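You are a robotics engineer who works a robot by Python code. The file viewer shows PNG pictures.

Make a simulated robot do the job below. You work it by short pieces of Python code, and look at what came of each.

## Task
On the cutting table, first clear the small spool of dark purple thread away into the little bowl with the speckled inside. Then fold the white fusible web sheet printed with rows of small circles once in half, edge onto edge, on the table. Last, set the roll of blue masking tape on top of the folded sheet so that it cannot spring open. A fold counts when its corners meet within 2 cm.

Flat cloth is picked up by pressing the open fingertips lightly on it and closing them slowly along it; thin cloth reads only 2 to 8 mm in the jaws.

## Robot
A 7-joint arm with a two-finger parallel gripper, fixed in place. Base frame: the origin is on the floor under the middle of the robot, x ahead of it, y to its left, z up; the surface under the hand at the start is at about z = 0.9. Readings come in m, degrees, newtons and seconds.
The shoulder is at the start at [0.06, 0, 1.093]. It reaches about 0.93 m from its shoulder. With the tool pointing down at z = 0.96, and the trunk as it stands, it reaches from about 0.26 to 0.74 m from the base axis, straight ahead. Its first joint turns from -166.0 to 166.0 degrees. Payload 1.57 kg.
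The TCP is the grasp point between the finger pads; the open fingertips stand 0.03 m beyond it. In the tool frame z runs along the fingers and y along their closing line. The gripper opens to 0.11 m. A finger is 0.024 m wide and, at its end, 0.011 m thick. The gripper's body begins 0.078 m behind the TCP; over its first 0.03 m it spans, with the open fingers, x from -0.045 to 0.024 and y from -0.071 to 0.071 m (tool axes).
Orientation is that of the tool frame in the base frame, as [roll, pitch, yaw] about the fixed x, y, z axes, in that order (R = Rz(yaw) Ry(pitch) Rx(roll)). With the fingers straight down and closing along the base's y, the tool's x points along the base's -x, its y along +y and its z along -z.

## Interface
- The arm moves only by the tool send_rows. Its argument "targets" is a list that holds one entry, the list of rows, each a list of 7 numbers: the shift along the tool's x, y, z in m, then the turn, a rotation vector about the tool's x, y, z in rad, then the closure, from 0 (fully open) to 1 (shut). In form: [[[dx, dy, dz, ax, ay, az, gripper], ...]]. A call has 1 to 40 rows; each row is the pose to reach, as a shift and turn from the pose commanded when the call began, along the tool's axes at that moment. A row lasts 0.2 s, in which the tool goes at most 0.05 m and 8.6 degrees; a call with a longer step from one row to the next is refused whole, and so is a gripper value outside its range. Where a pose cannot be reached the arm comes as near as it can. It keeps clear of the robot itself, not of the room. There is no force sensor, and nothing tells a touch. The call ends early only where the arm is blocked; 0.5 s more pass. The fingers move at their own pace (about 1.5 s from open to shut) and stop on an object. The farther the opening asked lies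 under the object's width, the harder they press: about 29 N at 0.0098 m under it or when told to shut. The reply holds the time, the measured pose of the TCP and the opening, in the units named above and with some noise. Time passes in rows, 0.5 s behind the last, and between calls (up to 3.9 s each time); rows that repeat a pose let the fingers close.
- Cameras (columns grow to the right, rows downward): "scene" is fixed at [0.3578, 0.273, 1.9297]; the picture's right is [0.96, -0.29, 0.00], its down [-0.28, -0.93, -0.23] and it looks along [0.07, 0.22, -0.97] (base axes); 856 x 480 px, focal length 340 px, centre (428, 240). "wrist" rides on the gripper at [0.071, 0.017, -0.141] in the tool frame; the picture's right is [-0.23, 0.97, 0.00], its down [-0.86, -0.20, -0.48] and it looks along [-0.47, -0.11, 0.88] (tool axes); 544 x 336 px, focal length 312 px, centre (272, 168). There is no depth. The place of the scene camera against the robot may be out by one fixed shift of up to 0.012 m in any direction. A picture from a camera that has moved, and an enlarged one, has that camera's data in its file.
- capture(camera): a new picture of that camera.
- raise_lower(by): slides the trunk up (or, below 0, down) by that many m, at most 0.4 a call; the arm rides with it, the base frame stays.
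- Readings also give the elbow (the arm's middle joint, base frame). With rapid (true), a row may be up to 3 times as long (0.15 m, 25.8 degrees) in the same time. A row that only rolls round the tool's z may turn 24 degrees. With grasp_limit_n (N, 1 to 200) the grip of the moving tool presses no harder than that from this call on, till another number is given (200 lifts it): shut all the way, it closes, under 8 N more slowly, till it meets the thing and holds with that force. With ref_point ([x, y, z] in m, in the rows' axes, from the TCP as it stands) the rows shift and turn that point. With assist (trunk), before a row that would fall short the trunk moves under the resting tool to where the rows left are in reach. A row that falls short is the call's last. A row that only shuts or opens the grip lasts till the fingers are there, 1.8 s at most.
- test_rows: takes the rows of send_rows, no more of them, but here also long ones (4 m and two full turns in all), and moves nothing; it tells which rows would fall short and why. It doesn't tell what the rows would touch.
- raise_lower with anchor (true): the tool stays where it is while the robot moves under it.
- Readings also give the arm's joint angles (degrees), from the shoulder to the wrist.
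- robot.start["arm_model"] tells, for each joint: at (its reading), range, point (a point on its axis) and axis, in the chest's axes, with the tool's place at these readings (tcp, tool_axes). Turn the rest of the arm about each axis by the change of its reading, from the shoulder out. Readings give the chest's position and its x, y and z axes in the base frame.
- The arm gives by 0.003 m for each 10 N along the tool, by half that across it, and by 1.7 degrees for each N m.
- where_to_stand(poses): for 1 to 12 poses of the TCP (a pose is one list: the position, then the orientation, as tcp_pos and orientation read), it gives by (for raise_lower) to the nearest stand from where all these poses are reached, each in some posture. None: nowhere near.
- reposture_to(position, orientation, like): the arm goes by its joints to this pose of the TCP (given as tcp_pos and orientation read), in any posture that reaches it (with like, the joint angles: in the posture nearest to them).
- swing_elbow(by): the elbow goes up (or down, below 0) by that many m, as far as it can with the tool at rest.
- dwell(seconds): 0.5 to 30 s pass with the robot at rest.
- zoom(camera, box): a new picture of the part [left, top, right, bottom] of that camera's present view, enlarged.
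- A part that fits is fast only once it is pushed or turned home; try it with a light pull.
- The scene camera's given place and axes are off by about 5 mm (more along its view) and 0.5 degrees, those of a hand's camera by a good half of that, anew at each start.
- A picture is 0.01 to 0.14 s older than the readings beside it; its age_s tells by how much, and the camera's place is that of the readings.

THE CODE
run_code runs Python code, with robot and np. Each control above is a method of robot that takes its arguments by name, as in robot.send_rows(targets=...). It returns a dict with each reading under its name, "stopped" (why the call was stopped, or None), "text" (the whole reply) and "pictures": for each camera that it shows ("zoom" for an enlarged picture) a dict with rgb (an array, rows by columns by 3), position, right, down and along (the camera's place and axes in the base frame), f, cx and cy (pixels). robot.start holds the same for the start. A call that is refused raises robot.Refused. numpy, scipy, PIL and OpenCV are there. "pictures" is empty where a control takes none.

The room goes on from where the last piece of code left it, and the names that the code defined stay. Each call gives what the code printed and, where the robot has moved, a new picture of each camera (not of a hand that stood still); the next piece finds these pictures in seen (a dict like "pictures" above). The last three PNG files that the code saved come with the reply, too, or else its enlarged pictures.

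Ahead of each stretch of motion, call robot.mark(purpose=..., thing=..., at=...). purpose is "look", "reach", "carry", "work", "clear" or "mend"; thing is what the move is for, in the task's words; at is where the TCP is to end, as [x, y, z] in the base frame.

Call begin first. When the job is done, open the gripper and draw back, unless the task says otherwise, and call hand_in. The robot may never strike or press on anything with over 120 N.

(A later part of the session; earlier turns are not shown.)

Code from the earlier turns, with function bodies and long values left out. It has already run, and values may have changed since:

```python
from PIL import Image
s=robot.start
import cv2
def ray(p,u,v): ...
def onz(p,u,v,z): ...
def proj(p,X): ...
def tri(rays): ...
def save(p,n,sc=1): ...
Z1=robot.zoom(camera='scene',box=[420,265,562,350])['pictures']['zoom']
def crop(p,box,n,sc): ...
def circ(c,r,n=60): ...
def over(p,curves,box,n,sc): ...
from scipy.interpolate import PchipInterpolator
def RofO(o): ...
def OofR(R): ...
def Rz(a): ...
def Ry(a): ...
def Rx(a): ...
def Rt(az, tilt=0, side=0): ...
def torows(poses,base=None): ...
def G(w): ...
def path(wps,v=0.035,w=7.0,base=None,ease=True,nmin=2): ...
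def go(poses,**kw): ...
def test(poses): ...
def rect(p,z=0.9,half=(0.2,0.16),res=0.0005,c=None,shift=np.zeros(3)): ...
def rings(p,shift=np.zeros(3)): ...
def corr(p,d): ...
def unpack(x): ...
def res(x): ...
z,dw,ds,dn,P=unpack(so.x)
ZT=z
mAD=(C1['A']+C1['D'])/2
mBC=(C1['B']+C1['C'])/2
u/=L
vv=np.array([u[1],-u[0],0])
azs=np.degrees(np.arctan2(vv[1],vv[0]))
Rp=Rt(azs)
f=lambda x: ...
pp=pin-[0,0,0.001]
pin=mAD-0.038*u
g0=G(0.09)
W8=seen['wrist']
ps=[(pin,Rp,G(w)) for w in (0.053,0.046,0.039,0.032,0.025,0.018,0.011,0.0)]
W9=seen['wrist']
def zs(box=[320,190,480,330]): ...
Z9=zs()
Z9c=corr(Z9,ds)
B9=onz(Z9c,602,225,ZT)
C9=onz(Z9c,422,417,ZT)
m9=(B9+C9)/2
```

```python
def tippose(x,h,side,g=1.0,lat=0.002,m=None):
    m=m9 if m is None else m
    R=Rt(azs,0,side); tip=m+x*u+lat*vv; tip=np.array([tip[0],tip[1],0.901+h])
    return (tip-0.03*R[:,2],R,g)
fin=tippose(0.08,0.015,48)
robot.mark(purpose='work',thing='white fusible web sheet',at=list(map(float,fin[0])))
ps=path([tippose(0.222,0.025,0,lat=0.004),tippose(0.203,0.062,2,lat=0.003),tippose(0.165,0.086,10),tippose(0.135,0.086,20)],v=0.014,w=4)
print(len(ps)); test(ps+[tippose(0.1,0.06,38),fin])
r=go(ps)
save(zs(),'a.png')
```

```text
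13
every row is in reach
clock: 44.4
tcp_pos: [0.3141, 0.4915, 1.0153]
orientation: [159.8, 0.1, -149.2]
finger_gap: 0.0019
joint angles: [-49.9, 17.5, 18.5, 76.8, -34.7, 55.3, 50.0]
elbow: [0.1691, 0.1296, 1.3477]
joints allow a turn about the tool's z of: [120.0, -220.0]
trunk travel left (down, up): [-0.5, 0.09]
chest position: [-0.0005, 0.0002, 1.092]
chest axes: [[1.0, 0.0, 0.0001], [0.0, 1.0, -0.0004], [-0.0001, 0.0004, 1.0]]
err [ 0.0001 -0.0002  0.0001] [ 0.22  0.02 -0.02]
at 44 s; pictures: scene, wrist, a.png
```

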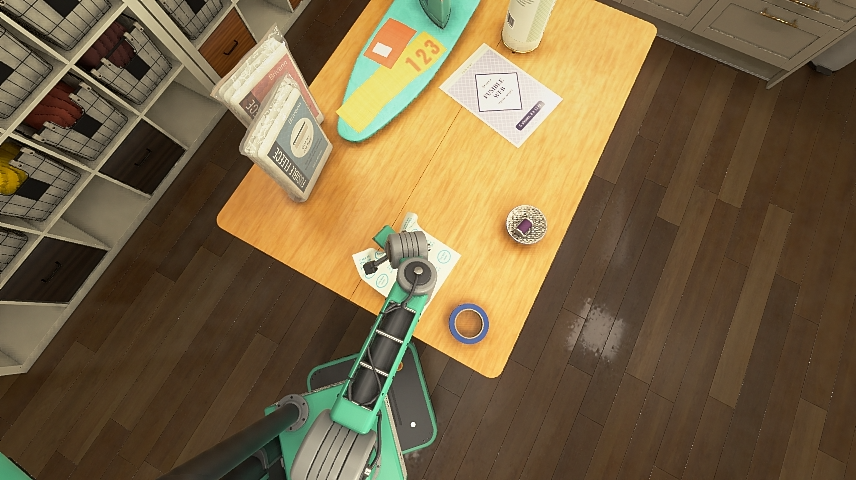

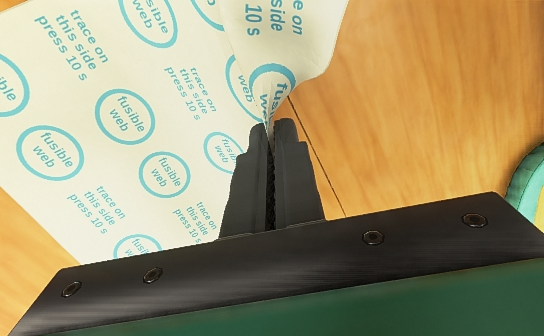

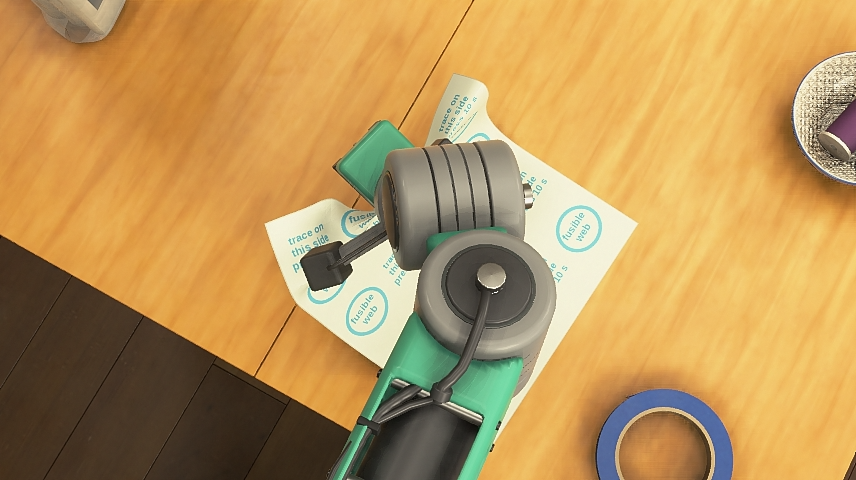

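```python
W10=seen['wrist'];W10c=corr(W10,dw)
Z10=zs([340,200,475,320]);Z10c=corr(Z10,ds)
save(Z10,'a.png',1.6);save(W10,'b.png',2.5)
Image.fromarray(np.hstack([rect(W10c,z=ZT),rect(Z10c,z=ZT)])).save('c.png')
```

```text
at 45 s; pictures: a.png, b.png, c.png
```

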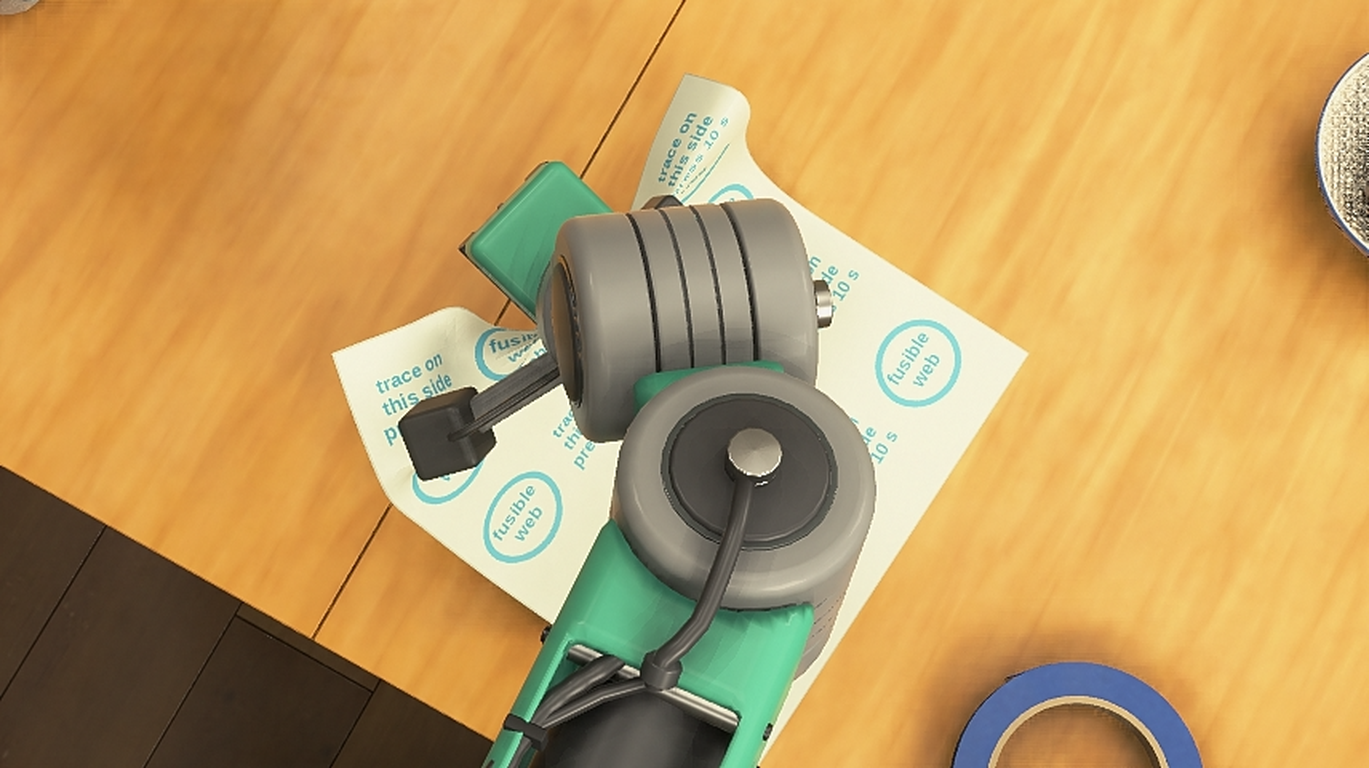

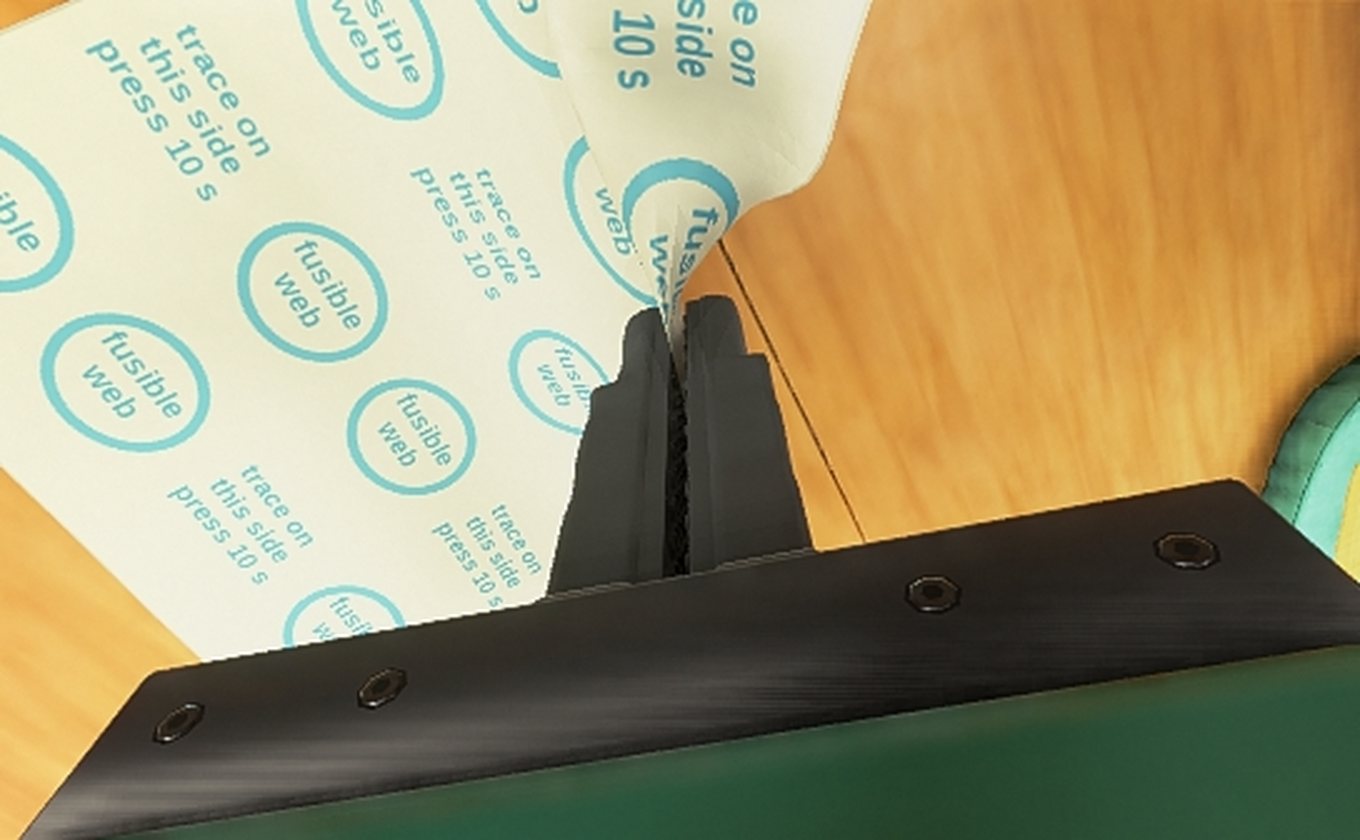

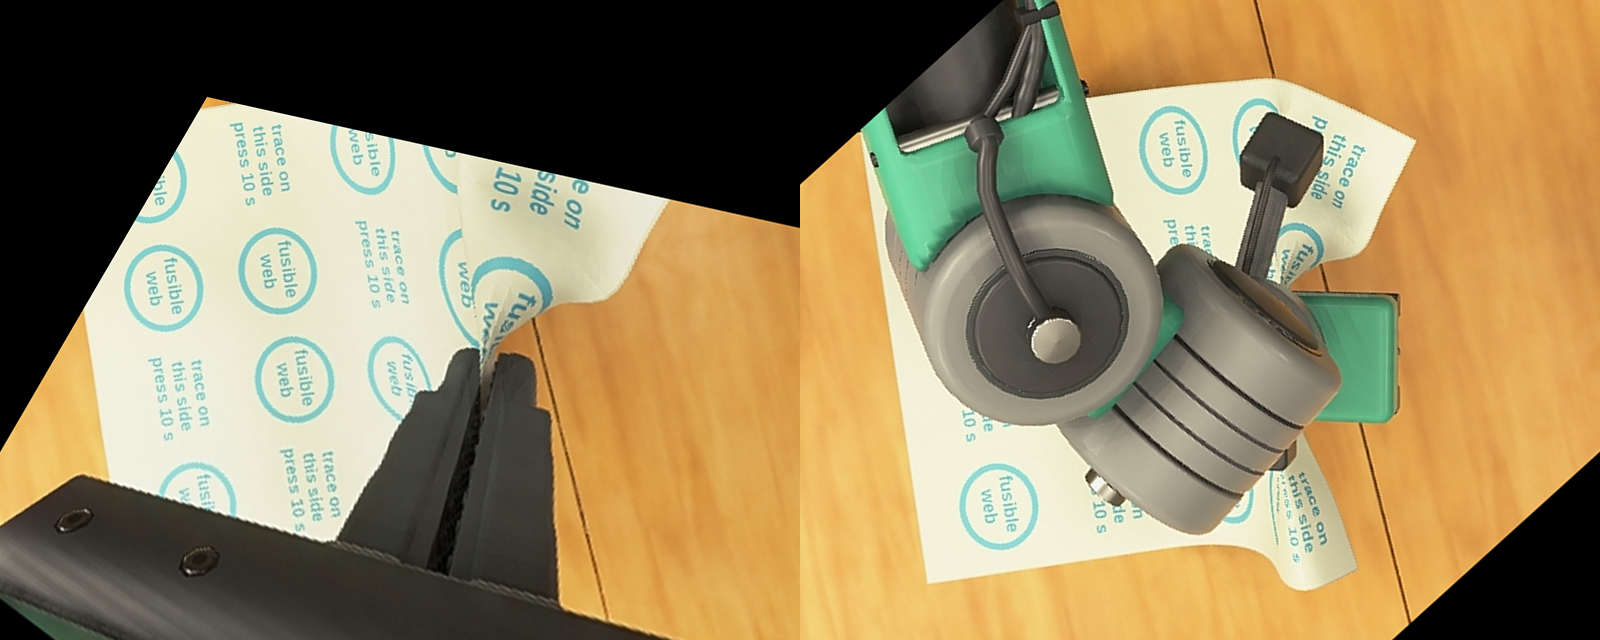

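```python
import time
NX,NY=9,7; hx=0.304/8; hy=0.228/6
idx=lambda i,j:i*NY+j
class Sheet:
    # local frame: x along u from BC(0) ; y along vv ; z up.  i=0 is the held edge AD, j=0 is the D side
    def __init__(s,Lg,mu,diag=0):
        s.mu=mu
        s.X0=np.array([[0.304-i*hx,(j-3)*hy,0] for i in range(NX) for j in range(NY)],float)
        T=[]
        for i in range(NX-1):
            for j in range(NY-1):
                a,b,c,d=idx(i,j),idx(i+1,j),idx(i+1,j+1),idx(i,j+1)
                dg=diag if diag<2 else (i+j+diag)%2
                T+= [(a,b,d),(b,c,d)] if dg==0 else [(a,b,c),(a,c,d)]
        s.T=T;E={}
        for t in T:
            for k in range(3):E.setdefault(tuple(sorted((t[k],t[(k+1)%3]))),[]).append(t[(k+2)%3])
        s.E=np.array(list(E));s.l0=np.linalg.norm(s.X0[s.E[:,0]]-s.X0[s.E[:,1]],axis=1)
        n=NX*NY;Q=np.zeros((n,n));X=s.X0
        cot=lambda a,b:a@b/np.linalg.norm(np.cross(a,b))
        for (a,b),o in E.items():
            if len(o)<2:continue
            c,d=o;e0=X[b]-X[a];e1=X[c]-X[a];e2=X[d]-X[a];e3=X[c]-X[b];e4=X[d]-X[b]
            c01,c02,c03,c04=cot(e0,e1),cot(e0,e2),cot(-e0,e3),cot(-e0,e4)
            K=np.array([c03+c04,c01+c02,-c01-c03,-c02-c04]);ii=[a,b,c,d]
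            Q[np.ix_(ii,ii)]+=np.outer(K,K)/(hx*hy)
        s.w=np.full(n,0.304*0.228/n)      # weight per vertex (rho g =1)
        s.Q=Q*Lg**3; s.Q3=np.kron(s.Q,np.eye(3)); s.x=s.X0.copy(); s.v=np.zeros_like(s.x); s.ks=300.;s.kc=10.
        s.N=s.w.copy(); s.x[:,2]=-s.w/s.kc
    def step(s,cons,dt=0.05,it=12):
        n=len(s.x);x0=s.x.copy();m=s.w/9.81/dt**2;xt=x0+s.v*dt*0.7;eps=1e-4
        a,b=s.E.T
        def en(x,N,hess=False):
            d=x[a]-x[b];l=np.linalg.norm(d,axis=1);c=l-s.l0;pen=np.minimum(x[:,2],0)
            t=(x-x0)[:,:2];tn=np.sqrt((t**2).sum(1)+eps**2);Qx=s.Q@x;xf=x.ravel()
            e=0.5*(m[:,None]*(x-xt)**2).sum()+0.5*s.ks*(c**2).sum()+0.5*(x*Qx).sum()+s.w@x[:,2]+0.5*s.kc*(pen**2).sum()+s.mu*N@tn
            if cons is not None: rc=cons[0]@xf-cons[1];e+=0.5*rc@rc
            if not hess:return e
            dn=d/l[:,None];g=m[:,None]*(x-xt)+Qx;f=s.ks*c[:,None]*dn;np.add.at(g,a,f);np.add.at(g,b,-f)
            g[:,2]+=s.w+s.kc*pen;g[:,:2]+=(s.mu*N/tn)[:,None]*t
            H=np.zeros((n,n,3,3));oo=dn[:,:,None]*dn[:,None,:];B=s.ks*(oo+np.maximum(c/l,0)[:,None,None]*(np.eye(3)-oo))
            np.add.at(H,(a,a),B);np.add.at(H,(b,b),B);H[a,b]-=B;H[b,a]-=B
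            H=H.transpose(0,2,1,3).reshape(3*n,3*n)+s.Q3
            dg=np.repeat(m[:,None],3,1);dg[:,2]+=s.kc*(x[:,2]<0);dg[:,:2]+=(s.mu*N/tn)[:,None]
            H[np.diag_indices(3*n)]+=dg.ravel();g=g.ravel()
            if cons is not None:g=g+cons[0].T@rc;H+=cons[0].T@cons[0]
            return e,g,H
        x=x0.copy()
        for k in range(it):
            e,g,H=en(x,s.N,True);dx=-np.linalg.solve(H,g).reshape(-1,3);al=1
            while en(x+al*dx,s.N)>e and al>0.01:al*=0.5
            x=x+al*dx;s.N=0.5*s.N+0.5*np.minimum(-s.kc*np.minimum(x[:,2],0),10*s.w)
            if np.abs(dx).max()<2e-5 and k>2:break
        s.v=(x-x0)/dt;s.x=x
def gcons(xt,h,side,lat=0.,yaw=0.,open_=0.):
    n=NX*NY;sd=np.radians(side);Y=Rz(-yaw)
    zf=Y@np.array([np.sin(sd),0,-np.cos(sd)]);yf=Y@np.array([np.cos(sd),0,np.sin(sd)]);tip=np.array([xt,lat,h])
    hw=0.001+open_/2;up=np.sqrt(max(hx**2-hw**2,1e-6));A=[];b=[];k=np.sqrt(30.)
    for i,p in[(0,tip+hw*yf),(1,tip-up*zf),(2,tip-hw*yf)]:
        for c in range(3):
            row=np.zeros(3*n);row[3*idx(i,3)+c]=k;A.append(row);b.append(k*p[c])
    if open_<0.01:
        for j in(2,4):
            row=np.zeros(3*n);row[3*idx(1,j):3*idx(1,j)+3]=0.7*yf;A.append(row);b.append(0.7*yf@tip)
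    return np.array(A),np.array(b)
def runpath(S,pts,n):
    pts=np.array(pts,float);d=np.r_[0,np.cumsum(np.linalg.norm(np.diff(pts[:,:3]*[1,1,0.002],axis=0),axis=1)+1e-6)]
    f=PchipInterpolator(d,pts)
    for t in np.linspace(0,d[-1],n)[1:]:S.step(gcons(*f(t)))
def toW(x): return m9*[1,1,0]+x[...,0:1]*u+x[...,1:2]*vv+(x[...,2:3]+0.9015)*np.array([0,0,1.])
def sim1(Lg,mu,diag=0):
    S=Sheet(Lg,mu,diag);S.x[:,0]-=0.040
    for o in np.linspace(0.073,0,25):S.step(gcons(0.227,0,0,0.002,0,o))
    for k in range(4):S.step(gcons(0.227,0,0,0.002))
    S.x9=S.x.copy()
    runpath(S,[(0.227,0,0,0.002),(0.222,0.025,0,0.002),(0.203,0.062,2,0.002),(0.165,0.086,10,0.002),(0.135,0.086,20,0.002)],50)
    for k in range(5):S.step(gcons(0.135,0.086,20,0.002))
    return S
obsP={'A':np.array([686,74])/1.6,'B':np.array([1028,353])/1.6,'D':np.array([333,353])/1.6}
ci={'A':idx(0,6),'D':idx(0,0),'B':idx(8,6),'C':idx(8,0)}
print('B obs',(onz(Z10c,*obsP['B'],ZT)-m9)@u,(onz(Z10c,*obsP['B'],ZT)-m9)@vv)
t0=time.time();S=sim1(0.03,0.4);print(time.time()-t0,{k:S.x[i].round(3) for k,i in ci.items()})
def draw(p,x,S,sc=1.6):
    im=np.array(Image.fromarray(p['rgb']).resize((int(p['rgb'].shape[1]*sc),int(p['rgb'].shape[0]*sc)),Image.BICUBIC));q=np.array([proj(p,X)*sc for X in toW(x)]).round().astype(int)
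    for a,b in S.E:cv2.line(im,tuple(map(int,q[a])),tuple(map(int,q[b])),(255,0,0),1,cv2.LINE_AA)
    return im
Image.fromarray(draw(Z10c,S.x,S)).save('a.png');Image.fromarray(np.hstack([draw(corr(W9,dw),S.x9,S),draw(W10c,S.x,S)])).save('b.png')
```

```text
B obs -0.02415025268083438 0.135785988706919
1.34450364112854 {'A': array([0.082, 0.097, 0.066]), 'D': array([ 0.089, -0.057,  0.041]), 'B': array([ 0.004,  0.119, -0.   ]), 'C': array([-0.001, -0.109, -0.   ])}
at 45 s; pictures: a.png, b.png
```

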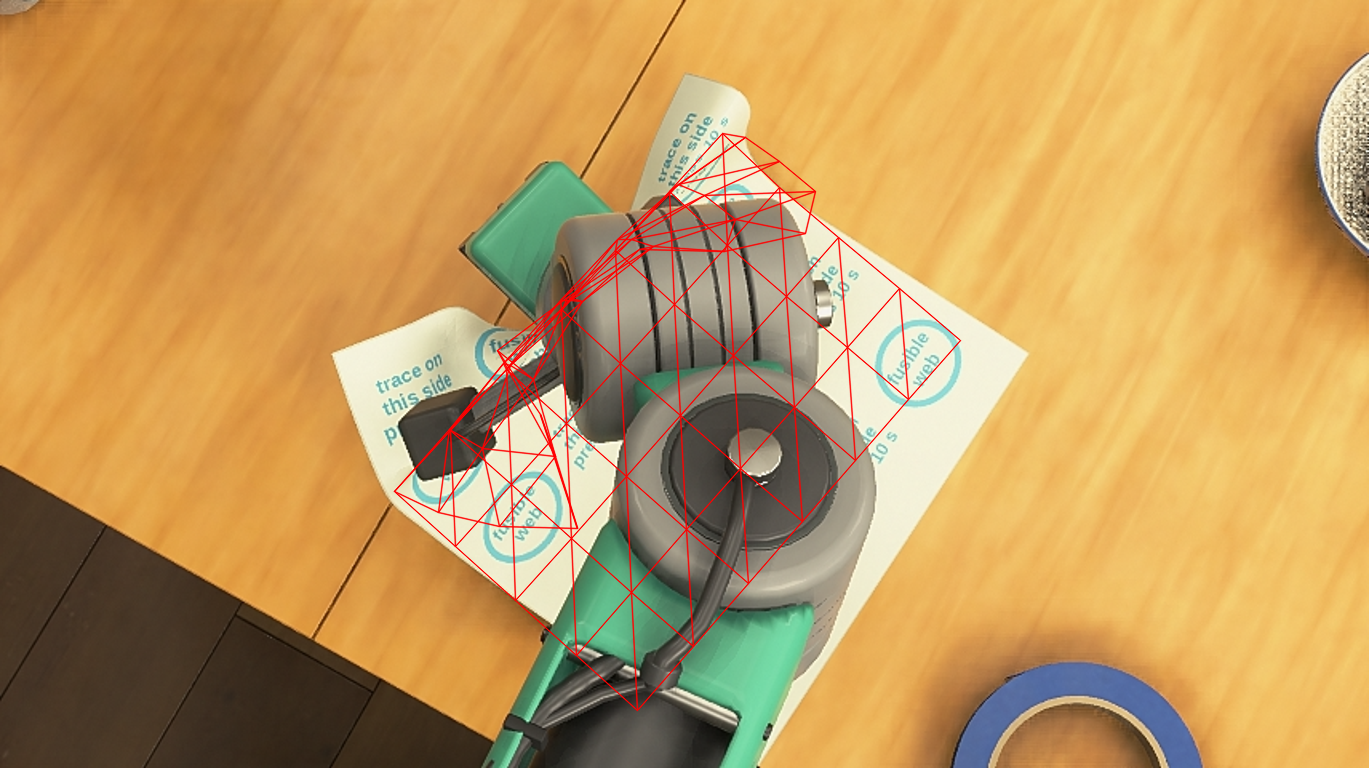

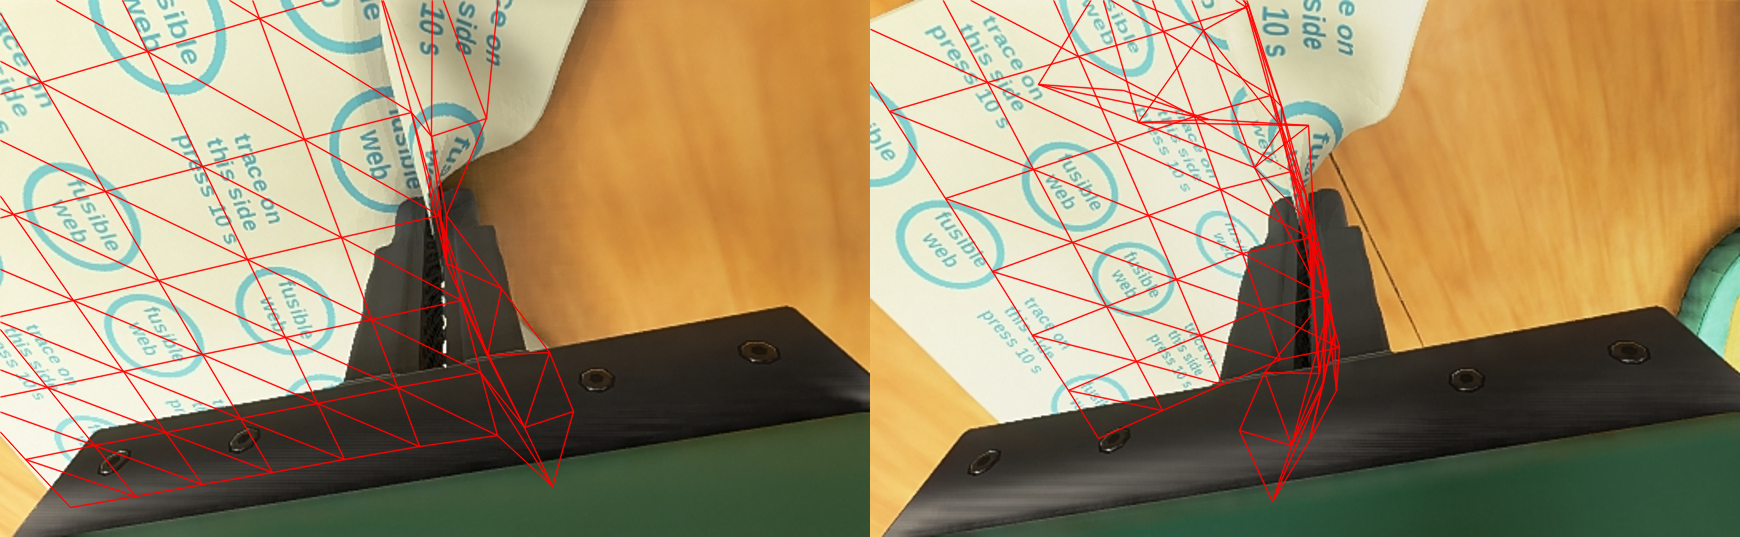

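```python
t0=time.time();SS={}
for dg in(0,1):
  for Lg in(0.04,0.05,0.06,0.075):
    for mu in(0.3,0.6):
        S=sim1(Lg,mu,dg);SS[dg,Lg,mu]=S
        print(dg,Lg,mu,{k:(proj(Z10c,toW(S.x[ci[k]]))-obsP[k]).round(0).tolist() for k in obsP},S.x[ci['B']].round(3),S.x[ci['C']].round(3),'z',S.x[[ci['A'],ci['D']],2].round(3))
print(time.time()-t0)
```

```text
0 0.04 0.3 {'A': [64.0, 58.0], 'B': [-42.0, -16.0], 'D': [121.0, 122.0]} [ 0.007  0.124 -0.   ] [-0.005 -0.104 -0.   ] z [0.077 0.063]
0 0.04 0.6 {'A': [64.0, 59.0], 'B': [-40.0, -8.0], 'D': [120.0, 122.0]} [ 0.002  0.12  -0.   ] [-0.004 -0.108 -0.   ] z [0.077 0.063]
0 0.05 0.3 {'A': [55.0, 44.0], 'B': [-39.0, -17.0], 'D': [114.0, 123.0]} [ 0.007  0.126 -0.   ] [-0.01  -0.101 -0.   ] z [0.08  0.066]
0 0.05 0.6 {'A': [56.0, 46.0], 'B': [-39.0, -10.0], 'D': [110.0, 122.0]} [ 0.002  0.122 -0.   ] [-0.007 -0.106 -0.   ] z [0.08  0.066]
0 0.06 0.3 {'A': [45.0, 33.0], 'B': [-33.0, -13.0], 'D': [8.0, 58.0]} [ 0.001  0.127 -0.   ] [-0.017 -0.101 -0.   ] z [0.082 0.095]
0 0.06 0.6 {'A': [47.0, 35.0], 'B': [-37.0, -10.0], 'D': [12.0, 64.0]} [ 0.002  0.123 -0.   ] [-0.009 -0.105 -0.   ] z [0.082 0.093]
0 0.075 0.3 {'A': [-17.0, -13.0], 'B': [3.0, 35.0], 'D': [1.0, 45.0]} [-0.043  0.118 -0.   ] [-0.047 -0.11  -0.   ] z [0.103 0.099]
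0 0.075 0.6 {'A': [46.0, 32.0], 'B': [-34.0, -8.0], 'D': [-2.0, 38.0]} [-0.001  0.123 -0.   ] [-0.014 -0.104 -0.   ] z [0.084 0.1  ]
1 0.04 0.3 {'A': [76.0, 109.0], 'B': [-44.0, 13.0], 'D': [68.0, 112.0]} [-0.006  0.106 -0.   ] [ 0.008 -0.122 -0.   ] z [0.063 0.077]
1 0.04 0.6 {'A': [75.0, 108.0], 'B': [-42.0, 10.0], 'D': [68.0, 112.0]} [-0.006  0.109 -0.   ] [ 0.004 -0.119 -0.   ] z [0.063 0.078]
1 0.05 0.3 {'A': [77.0, 102.0], 'B': [-41.0, 20.0], 'D': [53.0, 104.0]} [-0.011  0.104 -0.   ] [ 0.007 -0.124 -0.   ] z [0.065 0.08 ]
1 0.05 0.6 {'A': [75.0, 99.0], 'B': [-41.0, 14.0], 'D': [54.0, 105.0]} [-0.008  0.107 -0.   ] [ 0.004 -0.12  -0.   ] z [0.066 0.081]
1 0.06 0.3 {'A': [9.0, 3.0], 'B': [-34.0, 26.0], 'D': [40.0, 94.0]} [-0.018  0.103 -0.   ] [ 0.001 -0.124 -0.   ] z [0.095 0.083]
1 0.06 0.6 {'A': [15.0, 7.0], 'B': [-39.0, 17.0], 'D': [42.0, 96.0]} [-0.011  0.106 -0.   ] [ 0.003 -0.121 -0.   ] z [0.093 0.083]
1 0.075 0.3 {'A': [-3.0, -4.0], 'B': [4.0, 43.0], 'D': [-10.0, 30.0]} [-0.048  0.113 -0.   ] [-0.043 -0.115 -0.   ] z [0.099 0.103]
1 0.075 0.6 {'A': [-10.0, -6.0], 'B': [-35.0, 21.0], 'D': [39.0, 94.0]} [-0.015  0.106 -0.   ] [ 0.001 -0.121 -0.   ] z [0.1   0.084]
18.462728023529053
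at 45 s; pictures: none, as the robot has not moved
```

```python
import copy
def prof(S): return np.round(S.x[[idx(i,3) for i in range(2,9)]][:,[0,2]],3).tolist()
def trial(S0,pts,n=50):
    S=copy.deepcopy(S0);runpath(S,pts,n)
    for k in range(4):S.step(gcons(*pts[-1]))
    return S
base=[sim1(0.07,0.3,0),sim1(0.07,0.3,1),sim1(0.055,0.2,0)]
for S in base:print(S.x[[ci['B'],ci['C']]].round(3).tolist(),prof(S))
st=(0.135,0.086,20,0.002)
cands={'flat48':[st,(0.09,0.07,38,0),(0.04,0.03,48,0)],
'tilt70':[st,(0.125,0.086,70,0),(0.08,0.075,70,0),(0.04,0.045,65,0)],
'tilt90':[st,(0.13,0.095,90,0),(0.08,0.09,90,0),(0.04,0.05,70,0)],
'tilt70low':[st,(0.135,0.06,70,0),(0.08,0.055,70,0),(0.04,0.045,65,0)],
'tilt70high':[st,(0.11,0.12,70,0),(0.06,0.10,70,0),(0.04,0.045,65,0)]}
for k,pts in cands.items():
    for S0 in base:
        S=trial(S0,pts);print(k,S.x[[ci['B'],ci['C']],:2].round(3).tolist(),prof(S))
for sd in(60,70,80,90):
    print(sd);test([tippose(0.13,0.09,sd),tippose(0.08,0.08,sd),tippose(0.04,0.05,sd)])
```

```text
[[-0.037, 0.118, -0.0], [-0.042, -0.11, -0.0]] [[0.133, 0.085], [0.129, 0.047], [0.11, 0.015], [0.075, 0.0], [0.037, -0.0], [-0.001, -0.0], [-0.039, -0.0]]
[[-0.042, 0.113, -0.0], [-0.037, -0.115, -0.0]] [[0.133, 0.085], [0.129, 0.047], [0.109, 0.015], [0.074, 0.0], [0.036, -0.0], [-0.002, -0.0], [-0.04, -0.0]]
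[[-0.024, 0.122, -0.0], [-0.033, -0.106, -0.0]] [[0.134, 0.085], [0.138, 0.047], [0.121, 0.013], [0.085, -0.0], [0.047, -0.0], [0.009, -0.0], [-0.029, -0.0]]
flat48 [[-0.12, 0.077], [-0.076, -0.146]] [[0.042, 0.032], [0.079, 0.023], [0.051, -0.001], [0.014, -0.001], [-0.024, -0.0], [-0.061, -0.0], [-0.098, -0.0]]
flat48 [[-0.066, 0.147], [-0.111, -0.077]] [[0.042, 0.032], [0.08, 0.031], [0.061, -0.001], [0.023, -0.001], [-0.014, -0.0], [-0.051, -0.0], [-0.089, -0.0]]
flat48 [[-0.043, 0.113], [-0.041, -0.115]] [[0.04, 0.03], [0.075, 0.015], [0.11, -0.0], [0.072, -0.0], [0.034, -0.0], [-0.004, -0.0], [-0.042, -0.0]]
tilt70 [[-0.048, 0.108], [-0.042, -0.12]] [[0.04, 0.045], [0.077, 0.038], [0.105, 0.012], [0.069, -0.0], [0.031, -0.0], [-0.007, -0.0], [-0.045, -0.0]]
tilt70 [[-0.041, 0.122], [-0.049, -0.106]] [[0.04, 0.045], [0.078, 0.038], [0.105, 0.012], [0.069, -0.0], [0.031, -0.0], [-0.007, -0.0], [-0.045, -0.0]]
tilt70 [[-0.049, 0.103], [-0.035, -0.125]] [[0.04, 0.044], [0.076, 0.032], [0.108, 0.012], [0.072, -0.0], [0.034, -0.0], [-0.004, -0.0], [-0.042, -0.0]]
tilt90 [[-0.046, 0.103], [-0.032, -0.125]] [[0.04, 0.05], [0.078, 0.045], [0.106, 0.02], [0.074, -0.0], [0.037, -0.001], [-0.001, -0.0], [-0.039, -0.0]]
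tilt90 [[-0.03, 0.126], [-0.046, -0.101]] [[0.04, 0.05], [0.078, 0.046], [0.107, 0.021], [0.075, -0.0], [0.037, -0.001], [-0.001, -0.0], [-0.038, -0.0]]
tilt90 [[-0.043, 0.096], [-0.018, -0.131]] [[0.04, 0.05], [0.077, 0.043], [0.111, 0.025], [0.083, -0.0], [0.045, -0.0], [0.007, -0.0], [-0.031, -0.0]]
tilt70low [[-0.052, 0.106], [-0.045, -0.122]] [[0.04, 0.045], [0.077, 0.037], [0.102, 0.009], [0.065, -0.001], [0.027, -0.0], [-0.011, -0.0], [-0.049, -0.0]]
tilt70low [[-0.043, 0.124], [-0.054, -0.104]] [[0.04, 0.045], [0.077, 0.038], [0.102, 0.009], [0.065, -0.001], [0.027, -0.0], [-0.011, -0.0], [-0.049, -0.0]]
tilt70low [[-0.049, 0.104], [-0.036, -0.124]] [[0.04, 0.044], [0.076, 0.032], [0.107, 0.011], [0.071, -0.0], [0.033, -0.0], [-0.005, -0.0], [-0.043, -0.0]]
tilt70high [[-0.051, 0.101], [-0.034, -0.127]] [[0.04, 0.046], [0.078, 0.039], [0.106, 0.014], [0.071, -0.001], [0.033, -0.0], [-0.005, -0.0], [-0.043, -0.0]]
tilt70high [[-0.032, 0.127], [-0.051, -0.1]] [[0.04, 0.046], [0.078, 0.039], [0.107, 0.015], [0.072, -0.0], [0.034, -0.0], [-0.004, -0.0], [-0.042, -0.0]]
tilt70high [[-0.046, 0.094], [-0.018, -0.132]] [[0.04, 0.045], [0.078, 0.038], [0.112, 0.022], [0.081, -0.001], [0.044, -0.0], [0.006, -0.0], [-0.032, -0.0]]
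60
every row is in reach
70
every row is in reach
80
would fall short: row 2, 3 (row 2: joint 5 at its end (1 is at the shoulder); short by 0.05 m and 2.0 degrees; no clear posture reaches the last pose from here; it does with the tool turned by [-13.0, -8.0, 0.0] degrees about the base axes; with assist the robot looks for a place from which the rows are in reach)
90
would fall short: row 1, 2, 3 (row 1: joint 5 at its end (1 is at the shoulder); short by 0.006 m and 12.0 degrees; no clear posture reaches the last pose from here; it does with the tool turned by [-9.0, -5.0, -11.0] degrees about the base axes; with assist the robot looks for a place from which the rows are in reach)
at 45 s; pictures: scene, wrist
```

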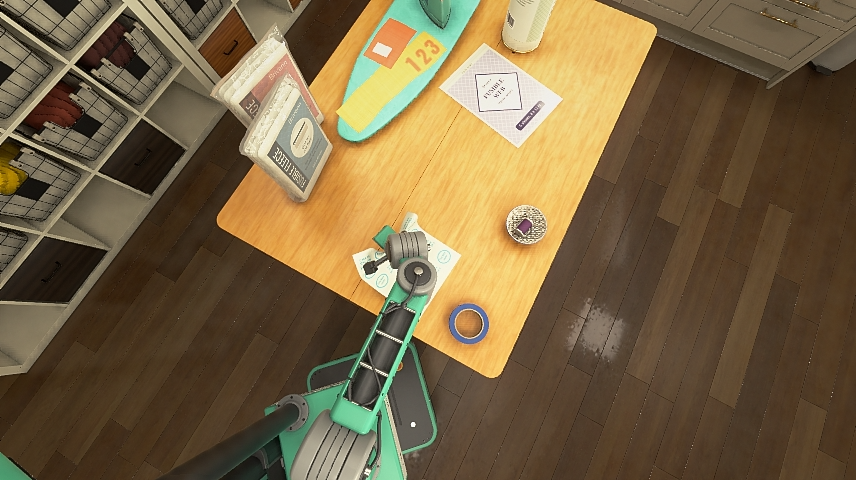

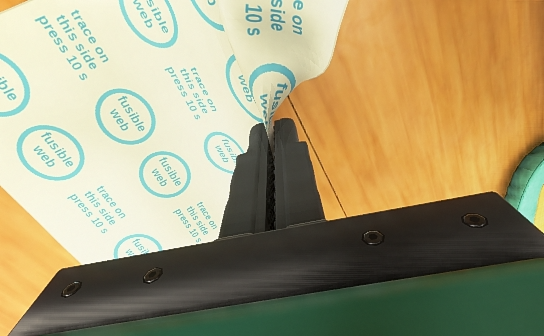

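```python
def tippose(x,h,side,lat=0.002,yaw=0,g=1.0):
    R=Rt(azs+yaw,0,side); tip=m9+x*u+lat*vv; tip=np.array([tip[0],tip[1],0.901+h])
    return (tip-0.03*R[:,2],R,g)
ps=path([tippose(0.128,0.086,48,0.003,2),tippose(0.105,0.082,66,0.005,4),tippose(0.07,0.068,70,0.009,5)],v=0.014,w=5)
print(len(ps)); t=test(ps)
if 'every row' in t['text']:
    robot.mark(purpose='work',thing='white fusible web sheet',at=list(map(float,ps[-1][0])))
    r=go(ps)
    Z11=zs([340,200,475,320]);save(Z11,'a.png',1.6)
```

```text
14
would fall short: row 14 (row 14: joint 5 at its end (1 is at the shoulder); short by 0.007 m and 1.0 degrees; the last pose is in reach with the trunk moved by 0.05 m; with assist the robot looks for a place from which the rows are in reach)
at 45 s; pictures: scene, wrist
```

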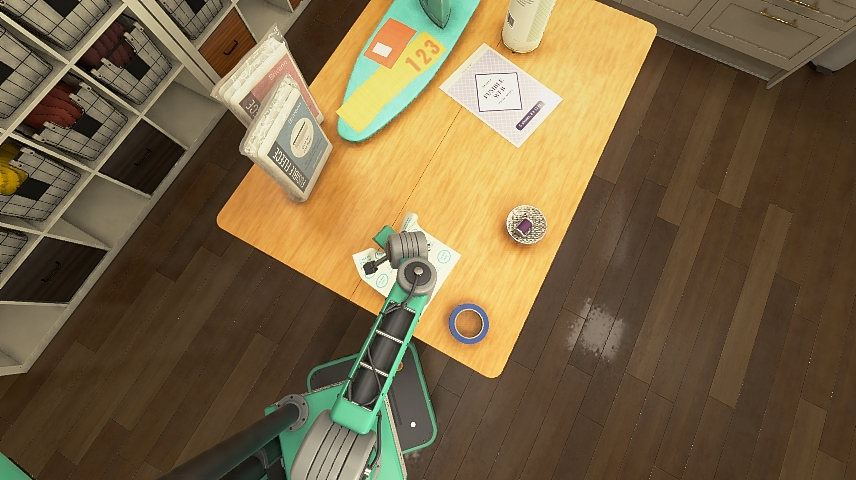

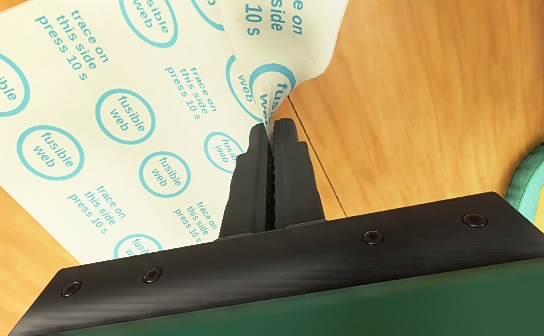

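```python
ps=path([tippose(0.128,0.086,48,0.003,2),tippose(0.105,0.082,66,0.005,3),tippose(0.07,0.068,66,0.009,4)],v=0.014,w=5)
print(len(ps)); t=test(ps); test(ps+[tippose(0.035,0.03,58,0.012,6)])
if 'every row' in t['text']:
    robot.mark(purpose='work',thing='white fusible web sheet',at=list(map(float,ps[-1][0])))
    r=go(ps)
    Z11=zs([340,200,475,320]);save(Z11,'a.png',1.6)
```

```text
14
every row is in reach
every row is in reach
clock: 47.7
tcp_pos: [0.366, 0.4257, 0.9821]
orientation: [114.0, 0.2, -145.2]
finger_gap: 0.0019
joint angles: [-20.6, 35.8, 24.0, 74.3, -82.0, 26.5, 40.8]
elbow: [0.2915, 0.0858, 1.2659]
joints allow a turn about the tool's z of: [130.0, -210.0]
trunk travel left (down, up): [-0.5, 0.09]
chest position: [-0.0002, 0.0, 1.092]
chest axes: [[1.0, 0.0, -0.0002], [0.0, 1.0, -0.0002], [0.0002, 0.0002, 1.0]]
err [ 0.0023 -0.0001  0.0009] [ 0.11 -0.16 -0.02]
at 48 s; pictures: scene, wrist, a.png
```

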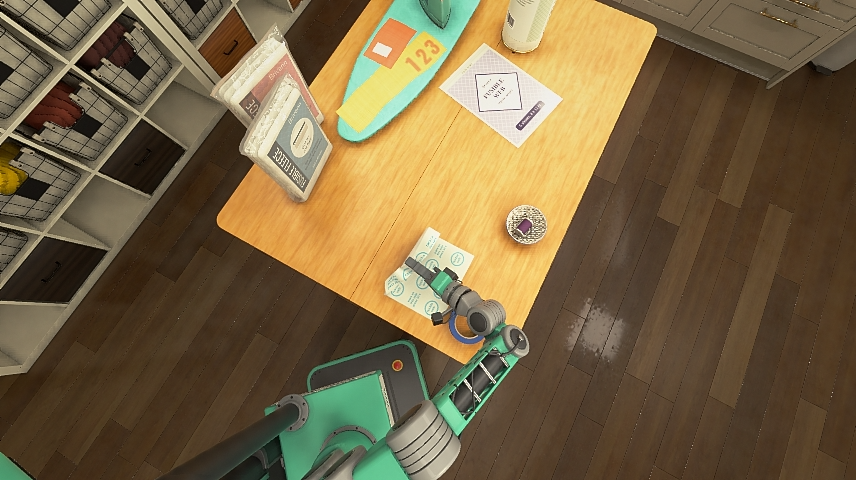

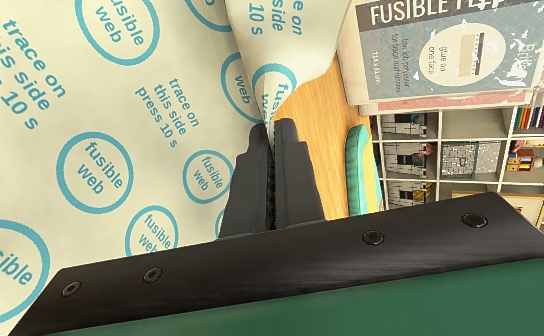

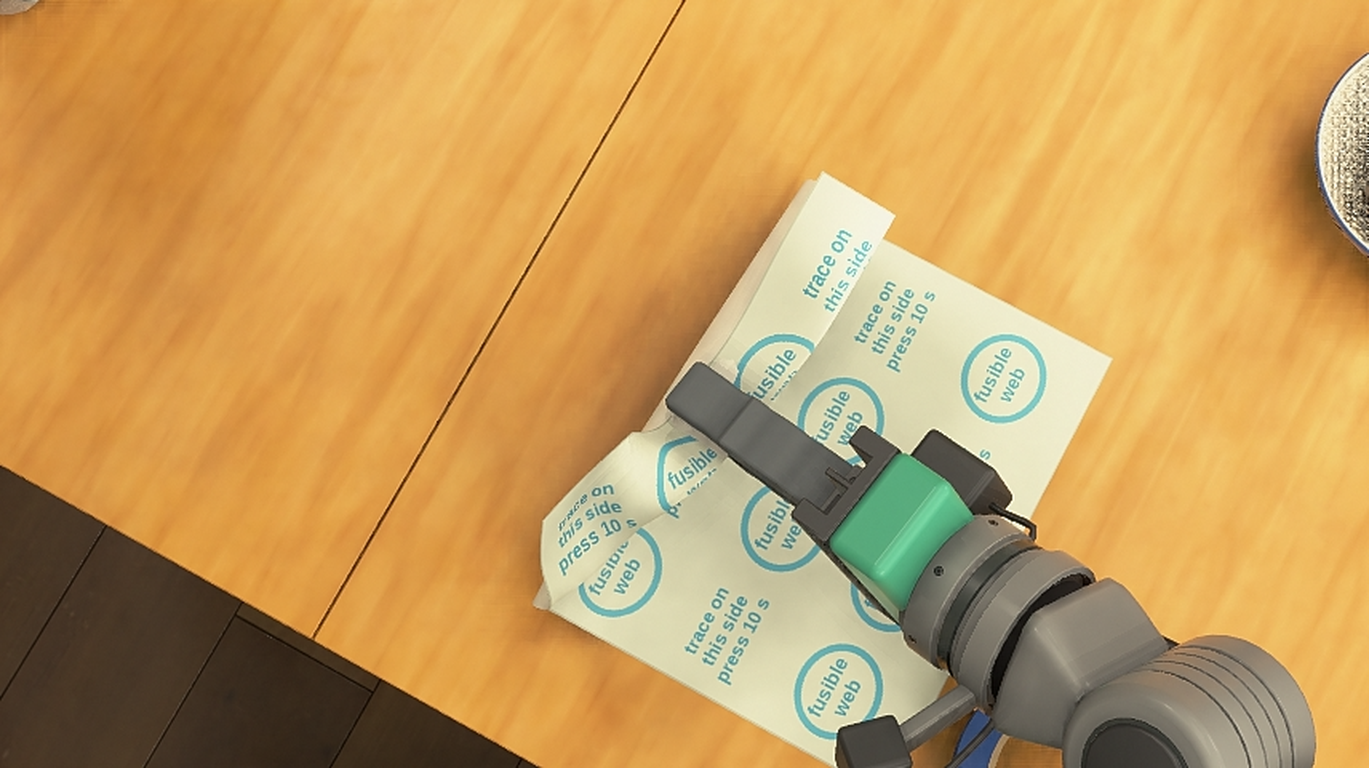

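```python
W11=seen['wrist'];W11c=corr(W11,dw)
Z11=zs([370,220,500,350]);Z11c=corr(Z11,ds);save(Z11,'a.png',1.8)
loc2=lambda X:np.array([(X-m9)@u,(X-m9)@vv,X[2]-0.901])
c2=m9+0.02*u
Image.fromarray(np.hstack([rect(W11c,z=ZT,c=c2),rect(Z11c,z=ZT,c=c2)])).save('c.png')
save(W11,'b.png',2.5)
tape=onz(corr(Z1,ds),305,332,0.925);print(tape,loc2(tape))
S0c=corr(S0,ds)
print([loc2(onz(S0c,a,b,0.901)).round(3) for a,b in[(352,301),(420,339),(485,375)]])
```

```text
[0.46195901 0.23495947 0.925     ] [-0.17154525 -0.00242506  0.024     ]
Traceback (most recent call last):
  File "code35", line 8, in <module>
    S0c=corr(S0,ds)
  File "code21", line 3, in corr
    M=np.c_[p['right'],p['down'],p['along']]; M2=M@Rot.from_rotvec(d[3:6]).as_matrix()
            ~^^^^^^^^^
TypeError: 'Sheet' object is not subscriptable
at 48 s; pictures: a.png, c.png, b.png
```

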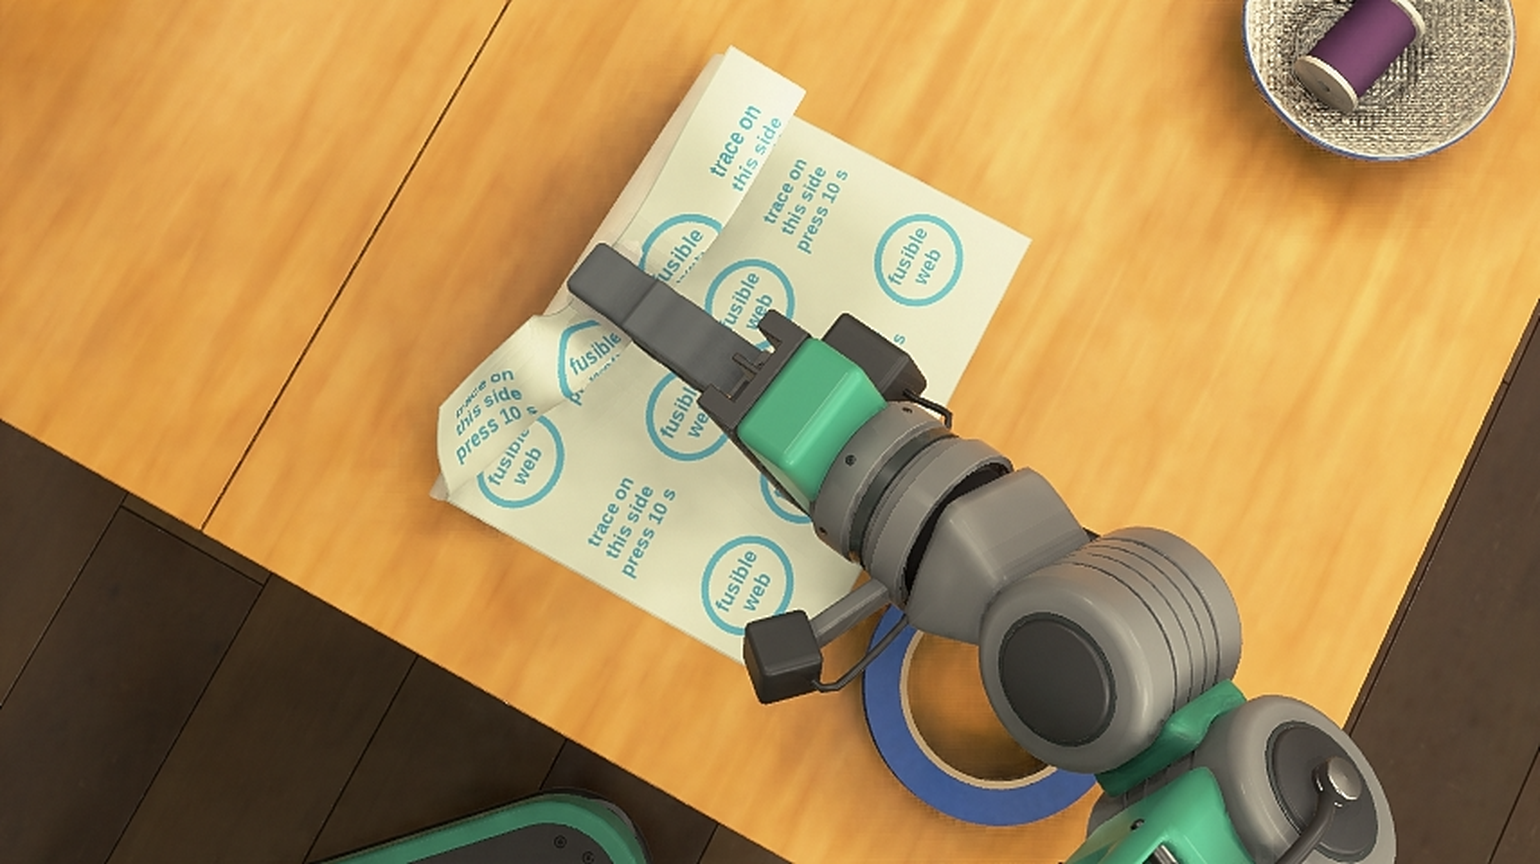

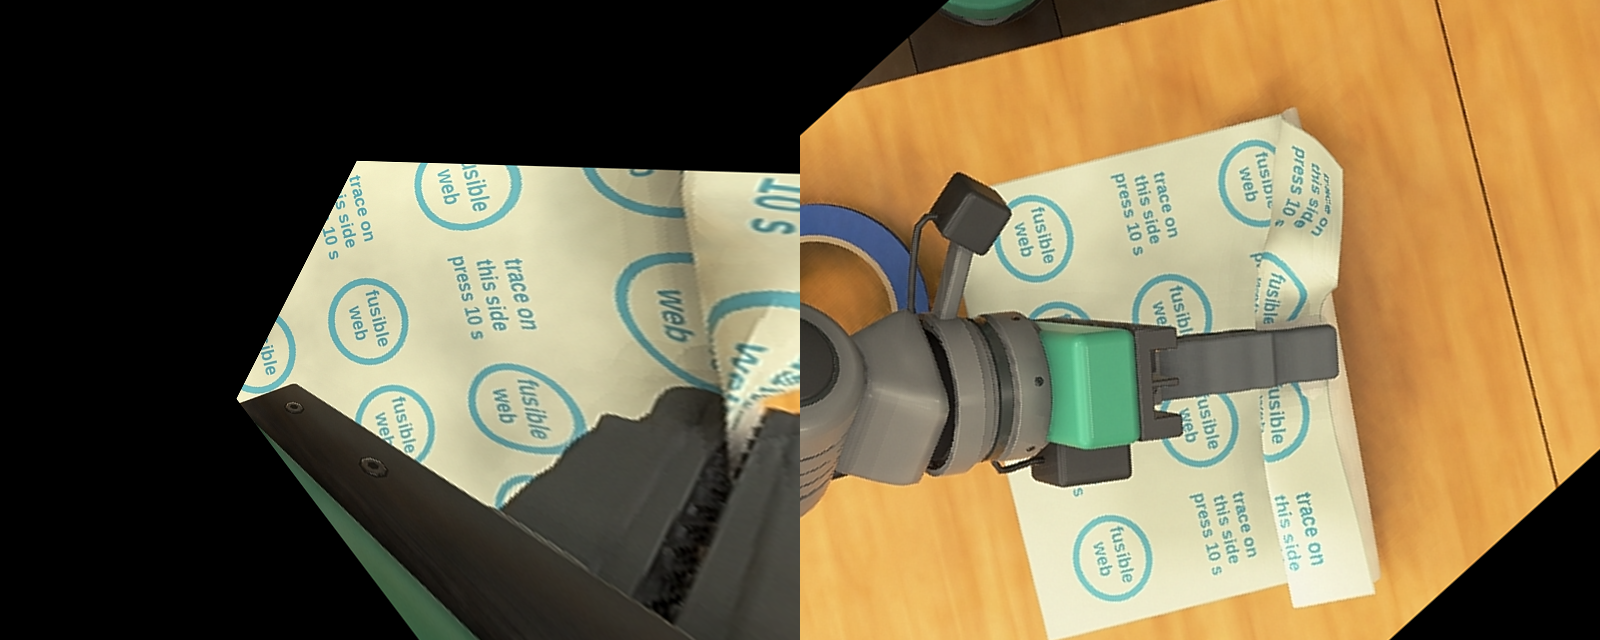

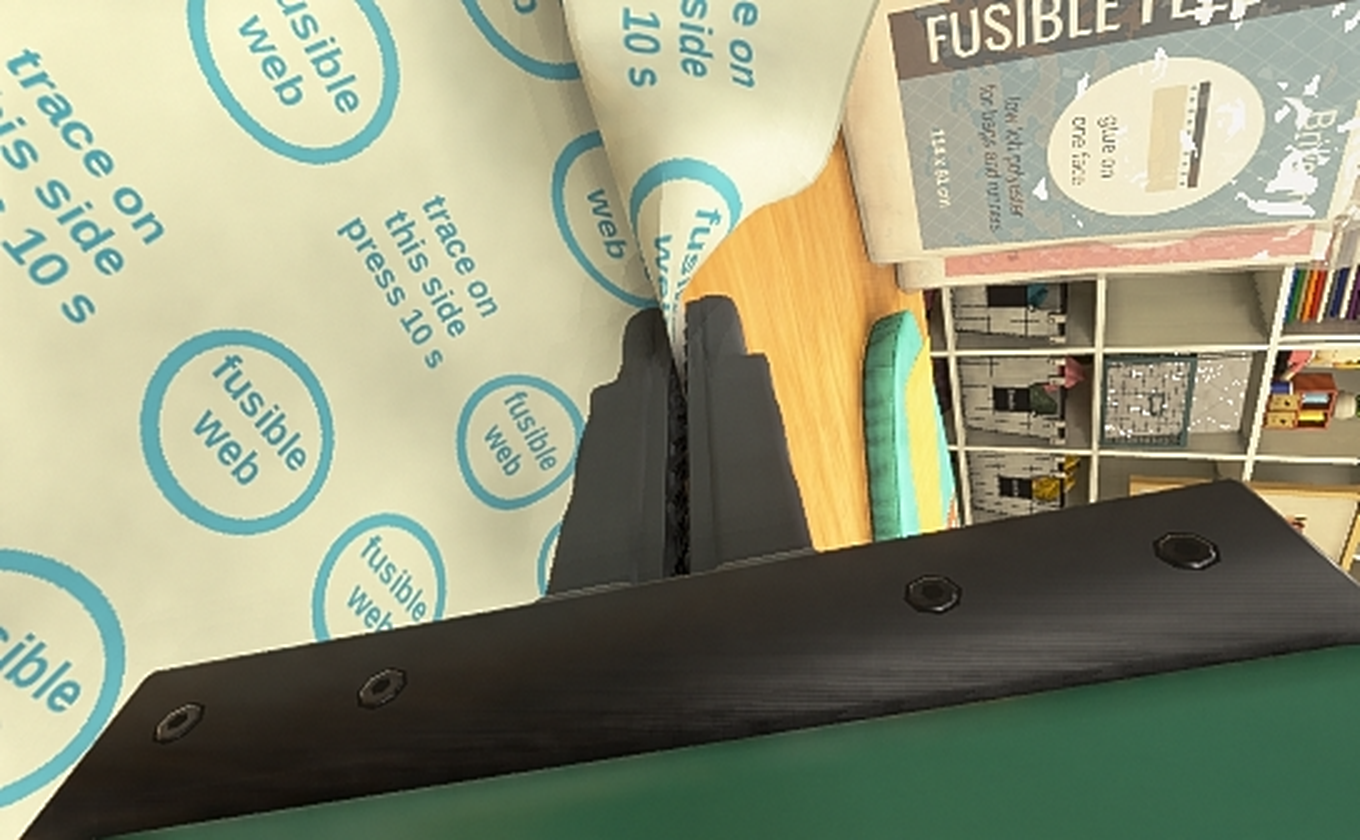

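```python
S0c=corr(s['pictures']['scene'],ds)
print([loc2(onz(S0c,a,b,0.901)).round(3) for a,b in[(352,301),(420,339),(485,375)]])
print('B',loc2(onz(Z11c,1031/1.8,240/1.8,ZT)),'edge',loc2(onz(Z11c,857/1.8,585/1.8,ZT)))
ps=path([tippose(0.045,0.058,63,0.013,5),tippose(0.02,0.042,60,0.018,6)],v=0.011,w=5)
print(len(ps)); t=test(ps)
if 'every row' in t['text']:
    robot.mark(purpose='work',thing='white fusible web sheet',at=list(map(float,ps[-1][0])))
    r=go(ps)
    Z12=zs([370,220,500,350]);Z12c=corr(Z12,ds);save(Z12,'a.png',1.8)
```

```text
[array([ 0.124, -0.183,  0.   ]), array([-0.097, -0.128,  0.   ]), array([-0.297, -0.077,  0.   ])]
B [-0.05537389  0.16007102  0.00146874] edge [-0.0986769  -0.00850063  0.00146874]
6
every row is in reach
clock: 49.7
tcp_pos: [0.3964, 0.3896, 0.9587]
orientation: [120.0, -0.1, -143.5]
finger_gap: 0.0019
joint angles: [-16.9, 39.4, 22.3, 70.2, -81.9, 34.5, 40.3]
elbow: [0.304, 0.0757, 1.2566]
joints allow a turn about the tool's z of: [130.0, -210.0]
trunk travel left (down, up): [-0.5, 0.09]
chest position: [-0.0005, 0.0, 1.092]
chest axes: [[1.0, 0.0, 0.0001], [0.0, 1.0, -0.0002], [-0.0001, 0.0002, 1.0]]
err [-0.0005  0.0005  0.0007] [-0.06  0.08 -0.32]
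at 50 s; pictures: scene, wrist, a.png
```

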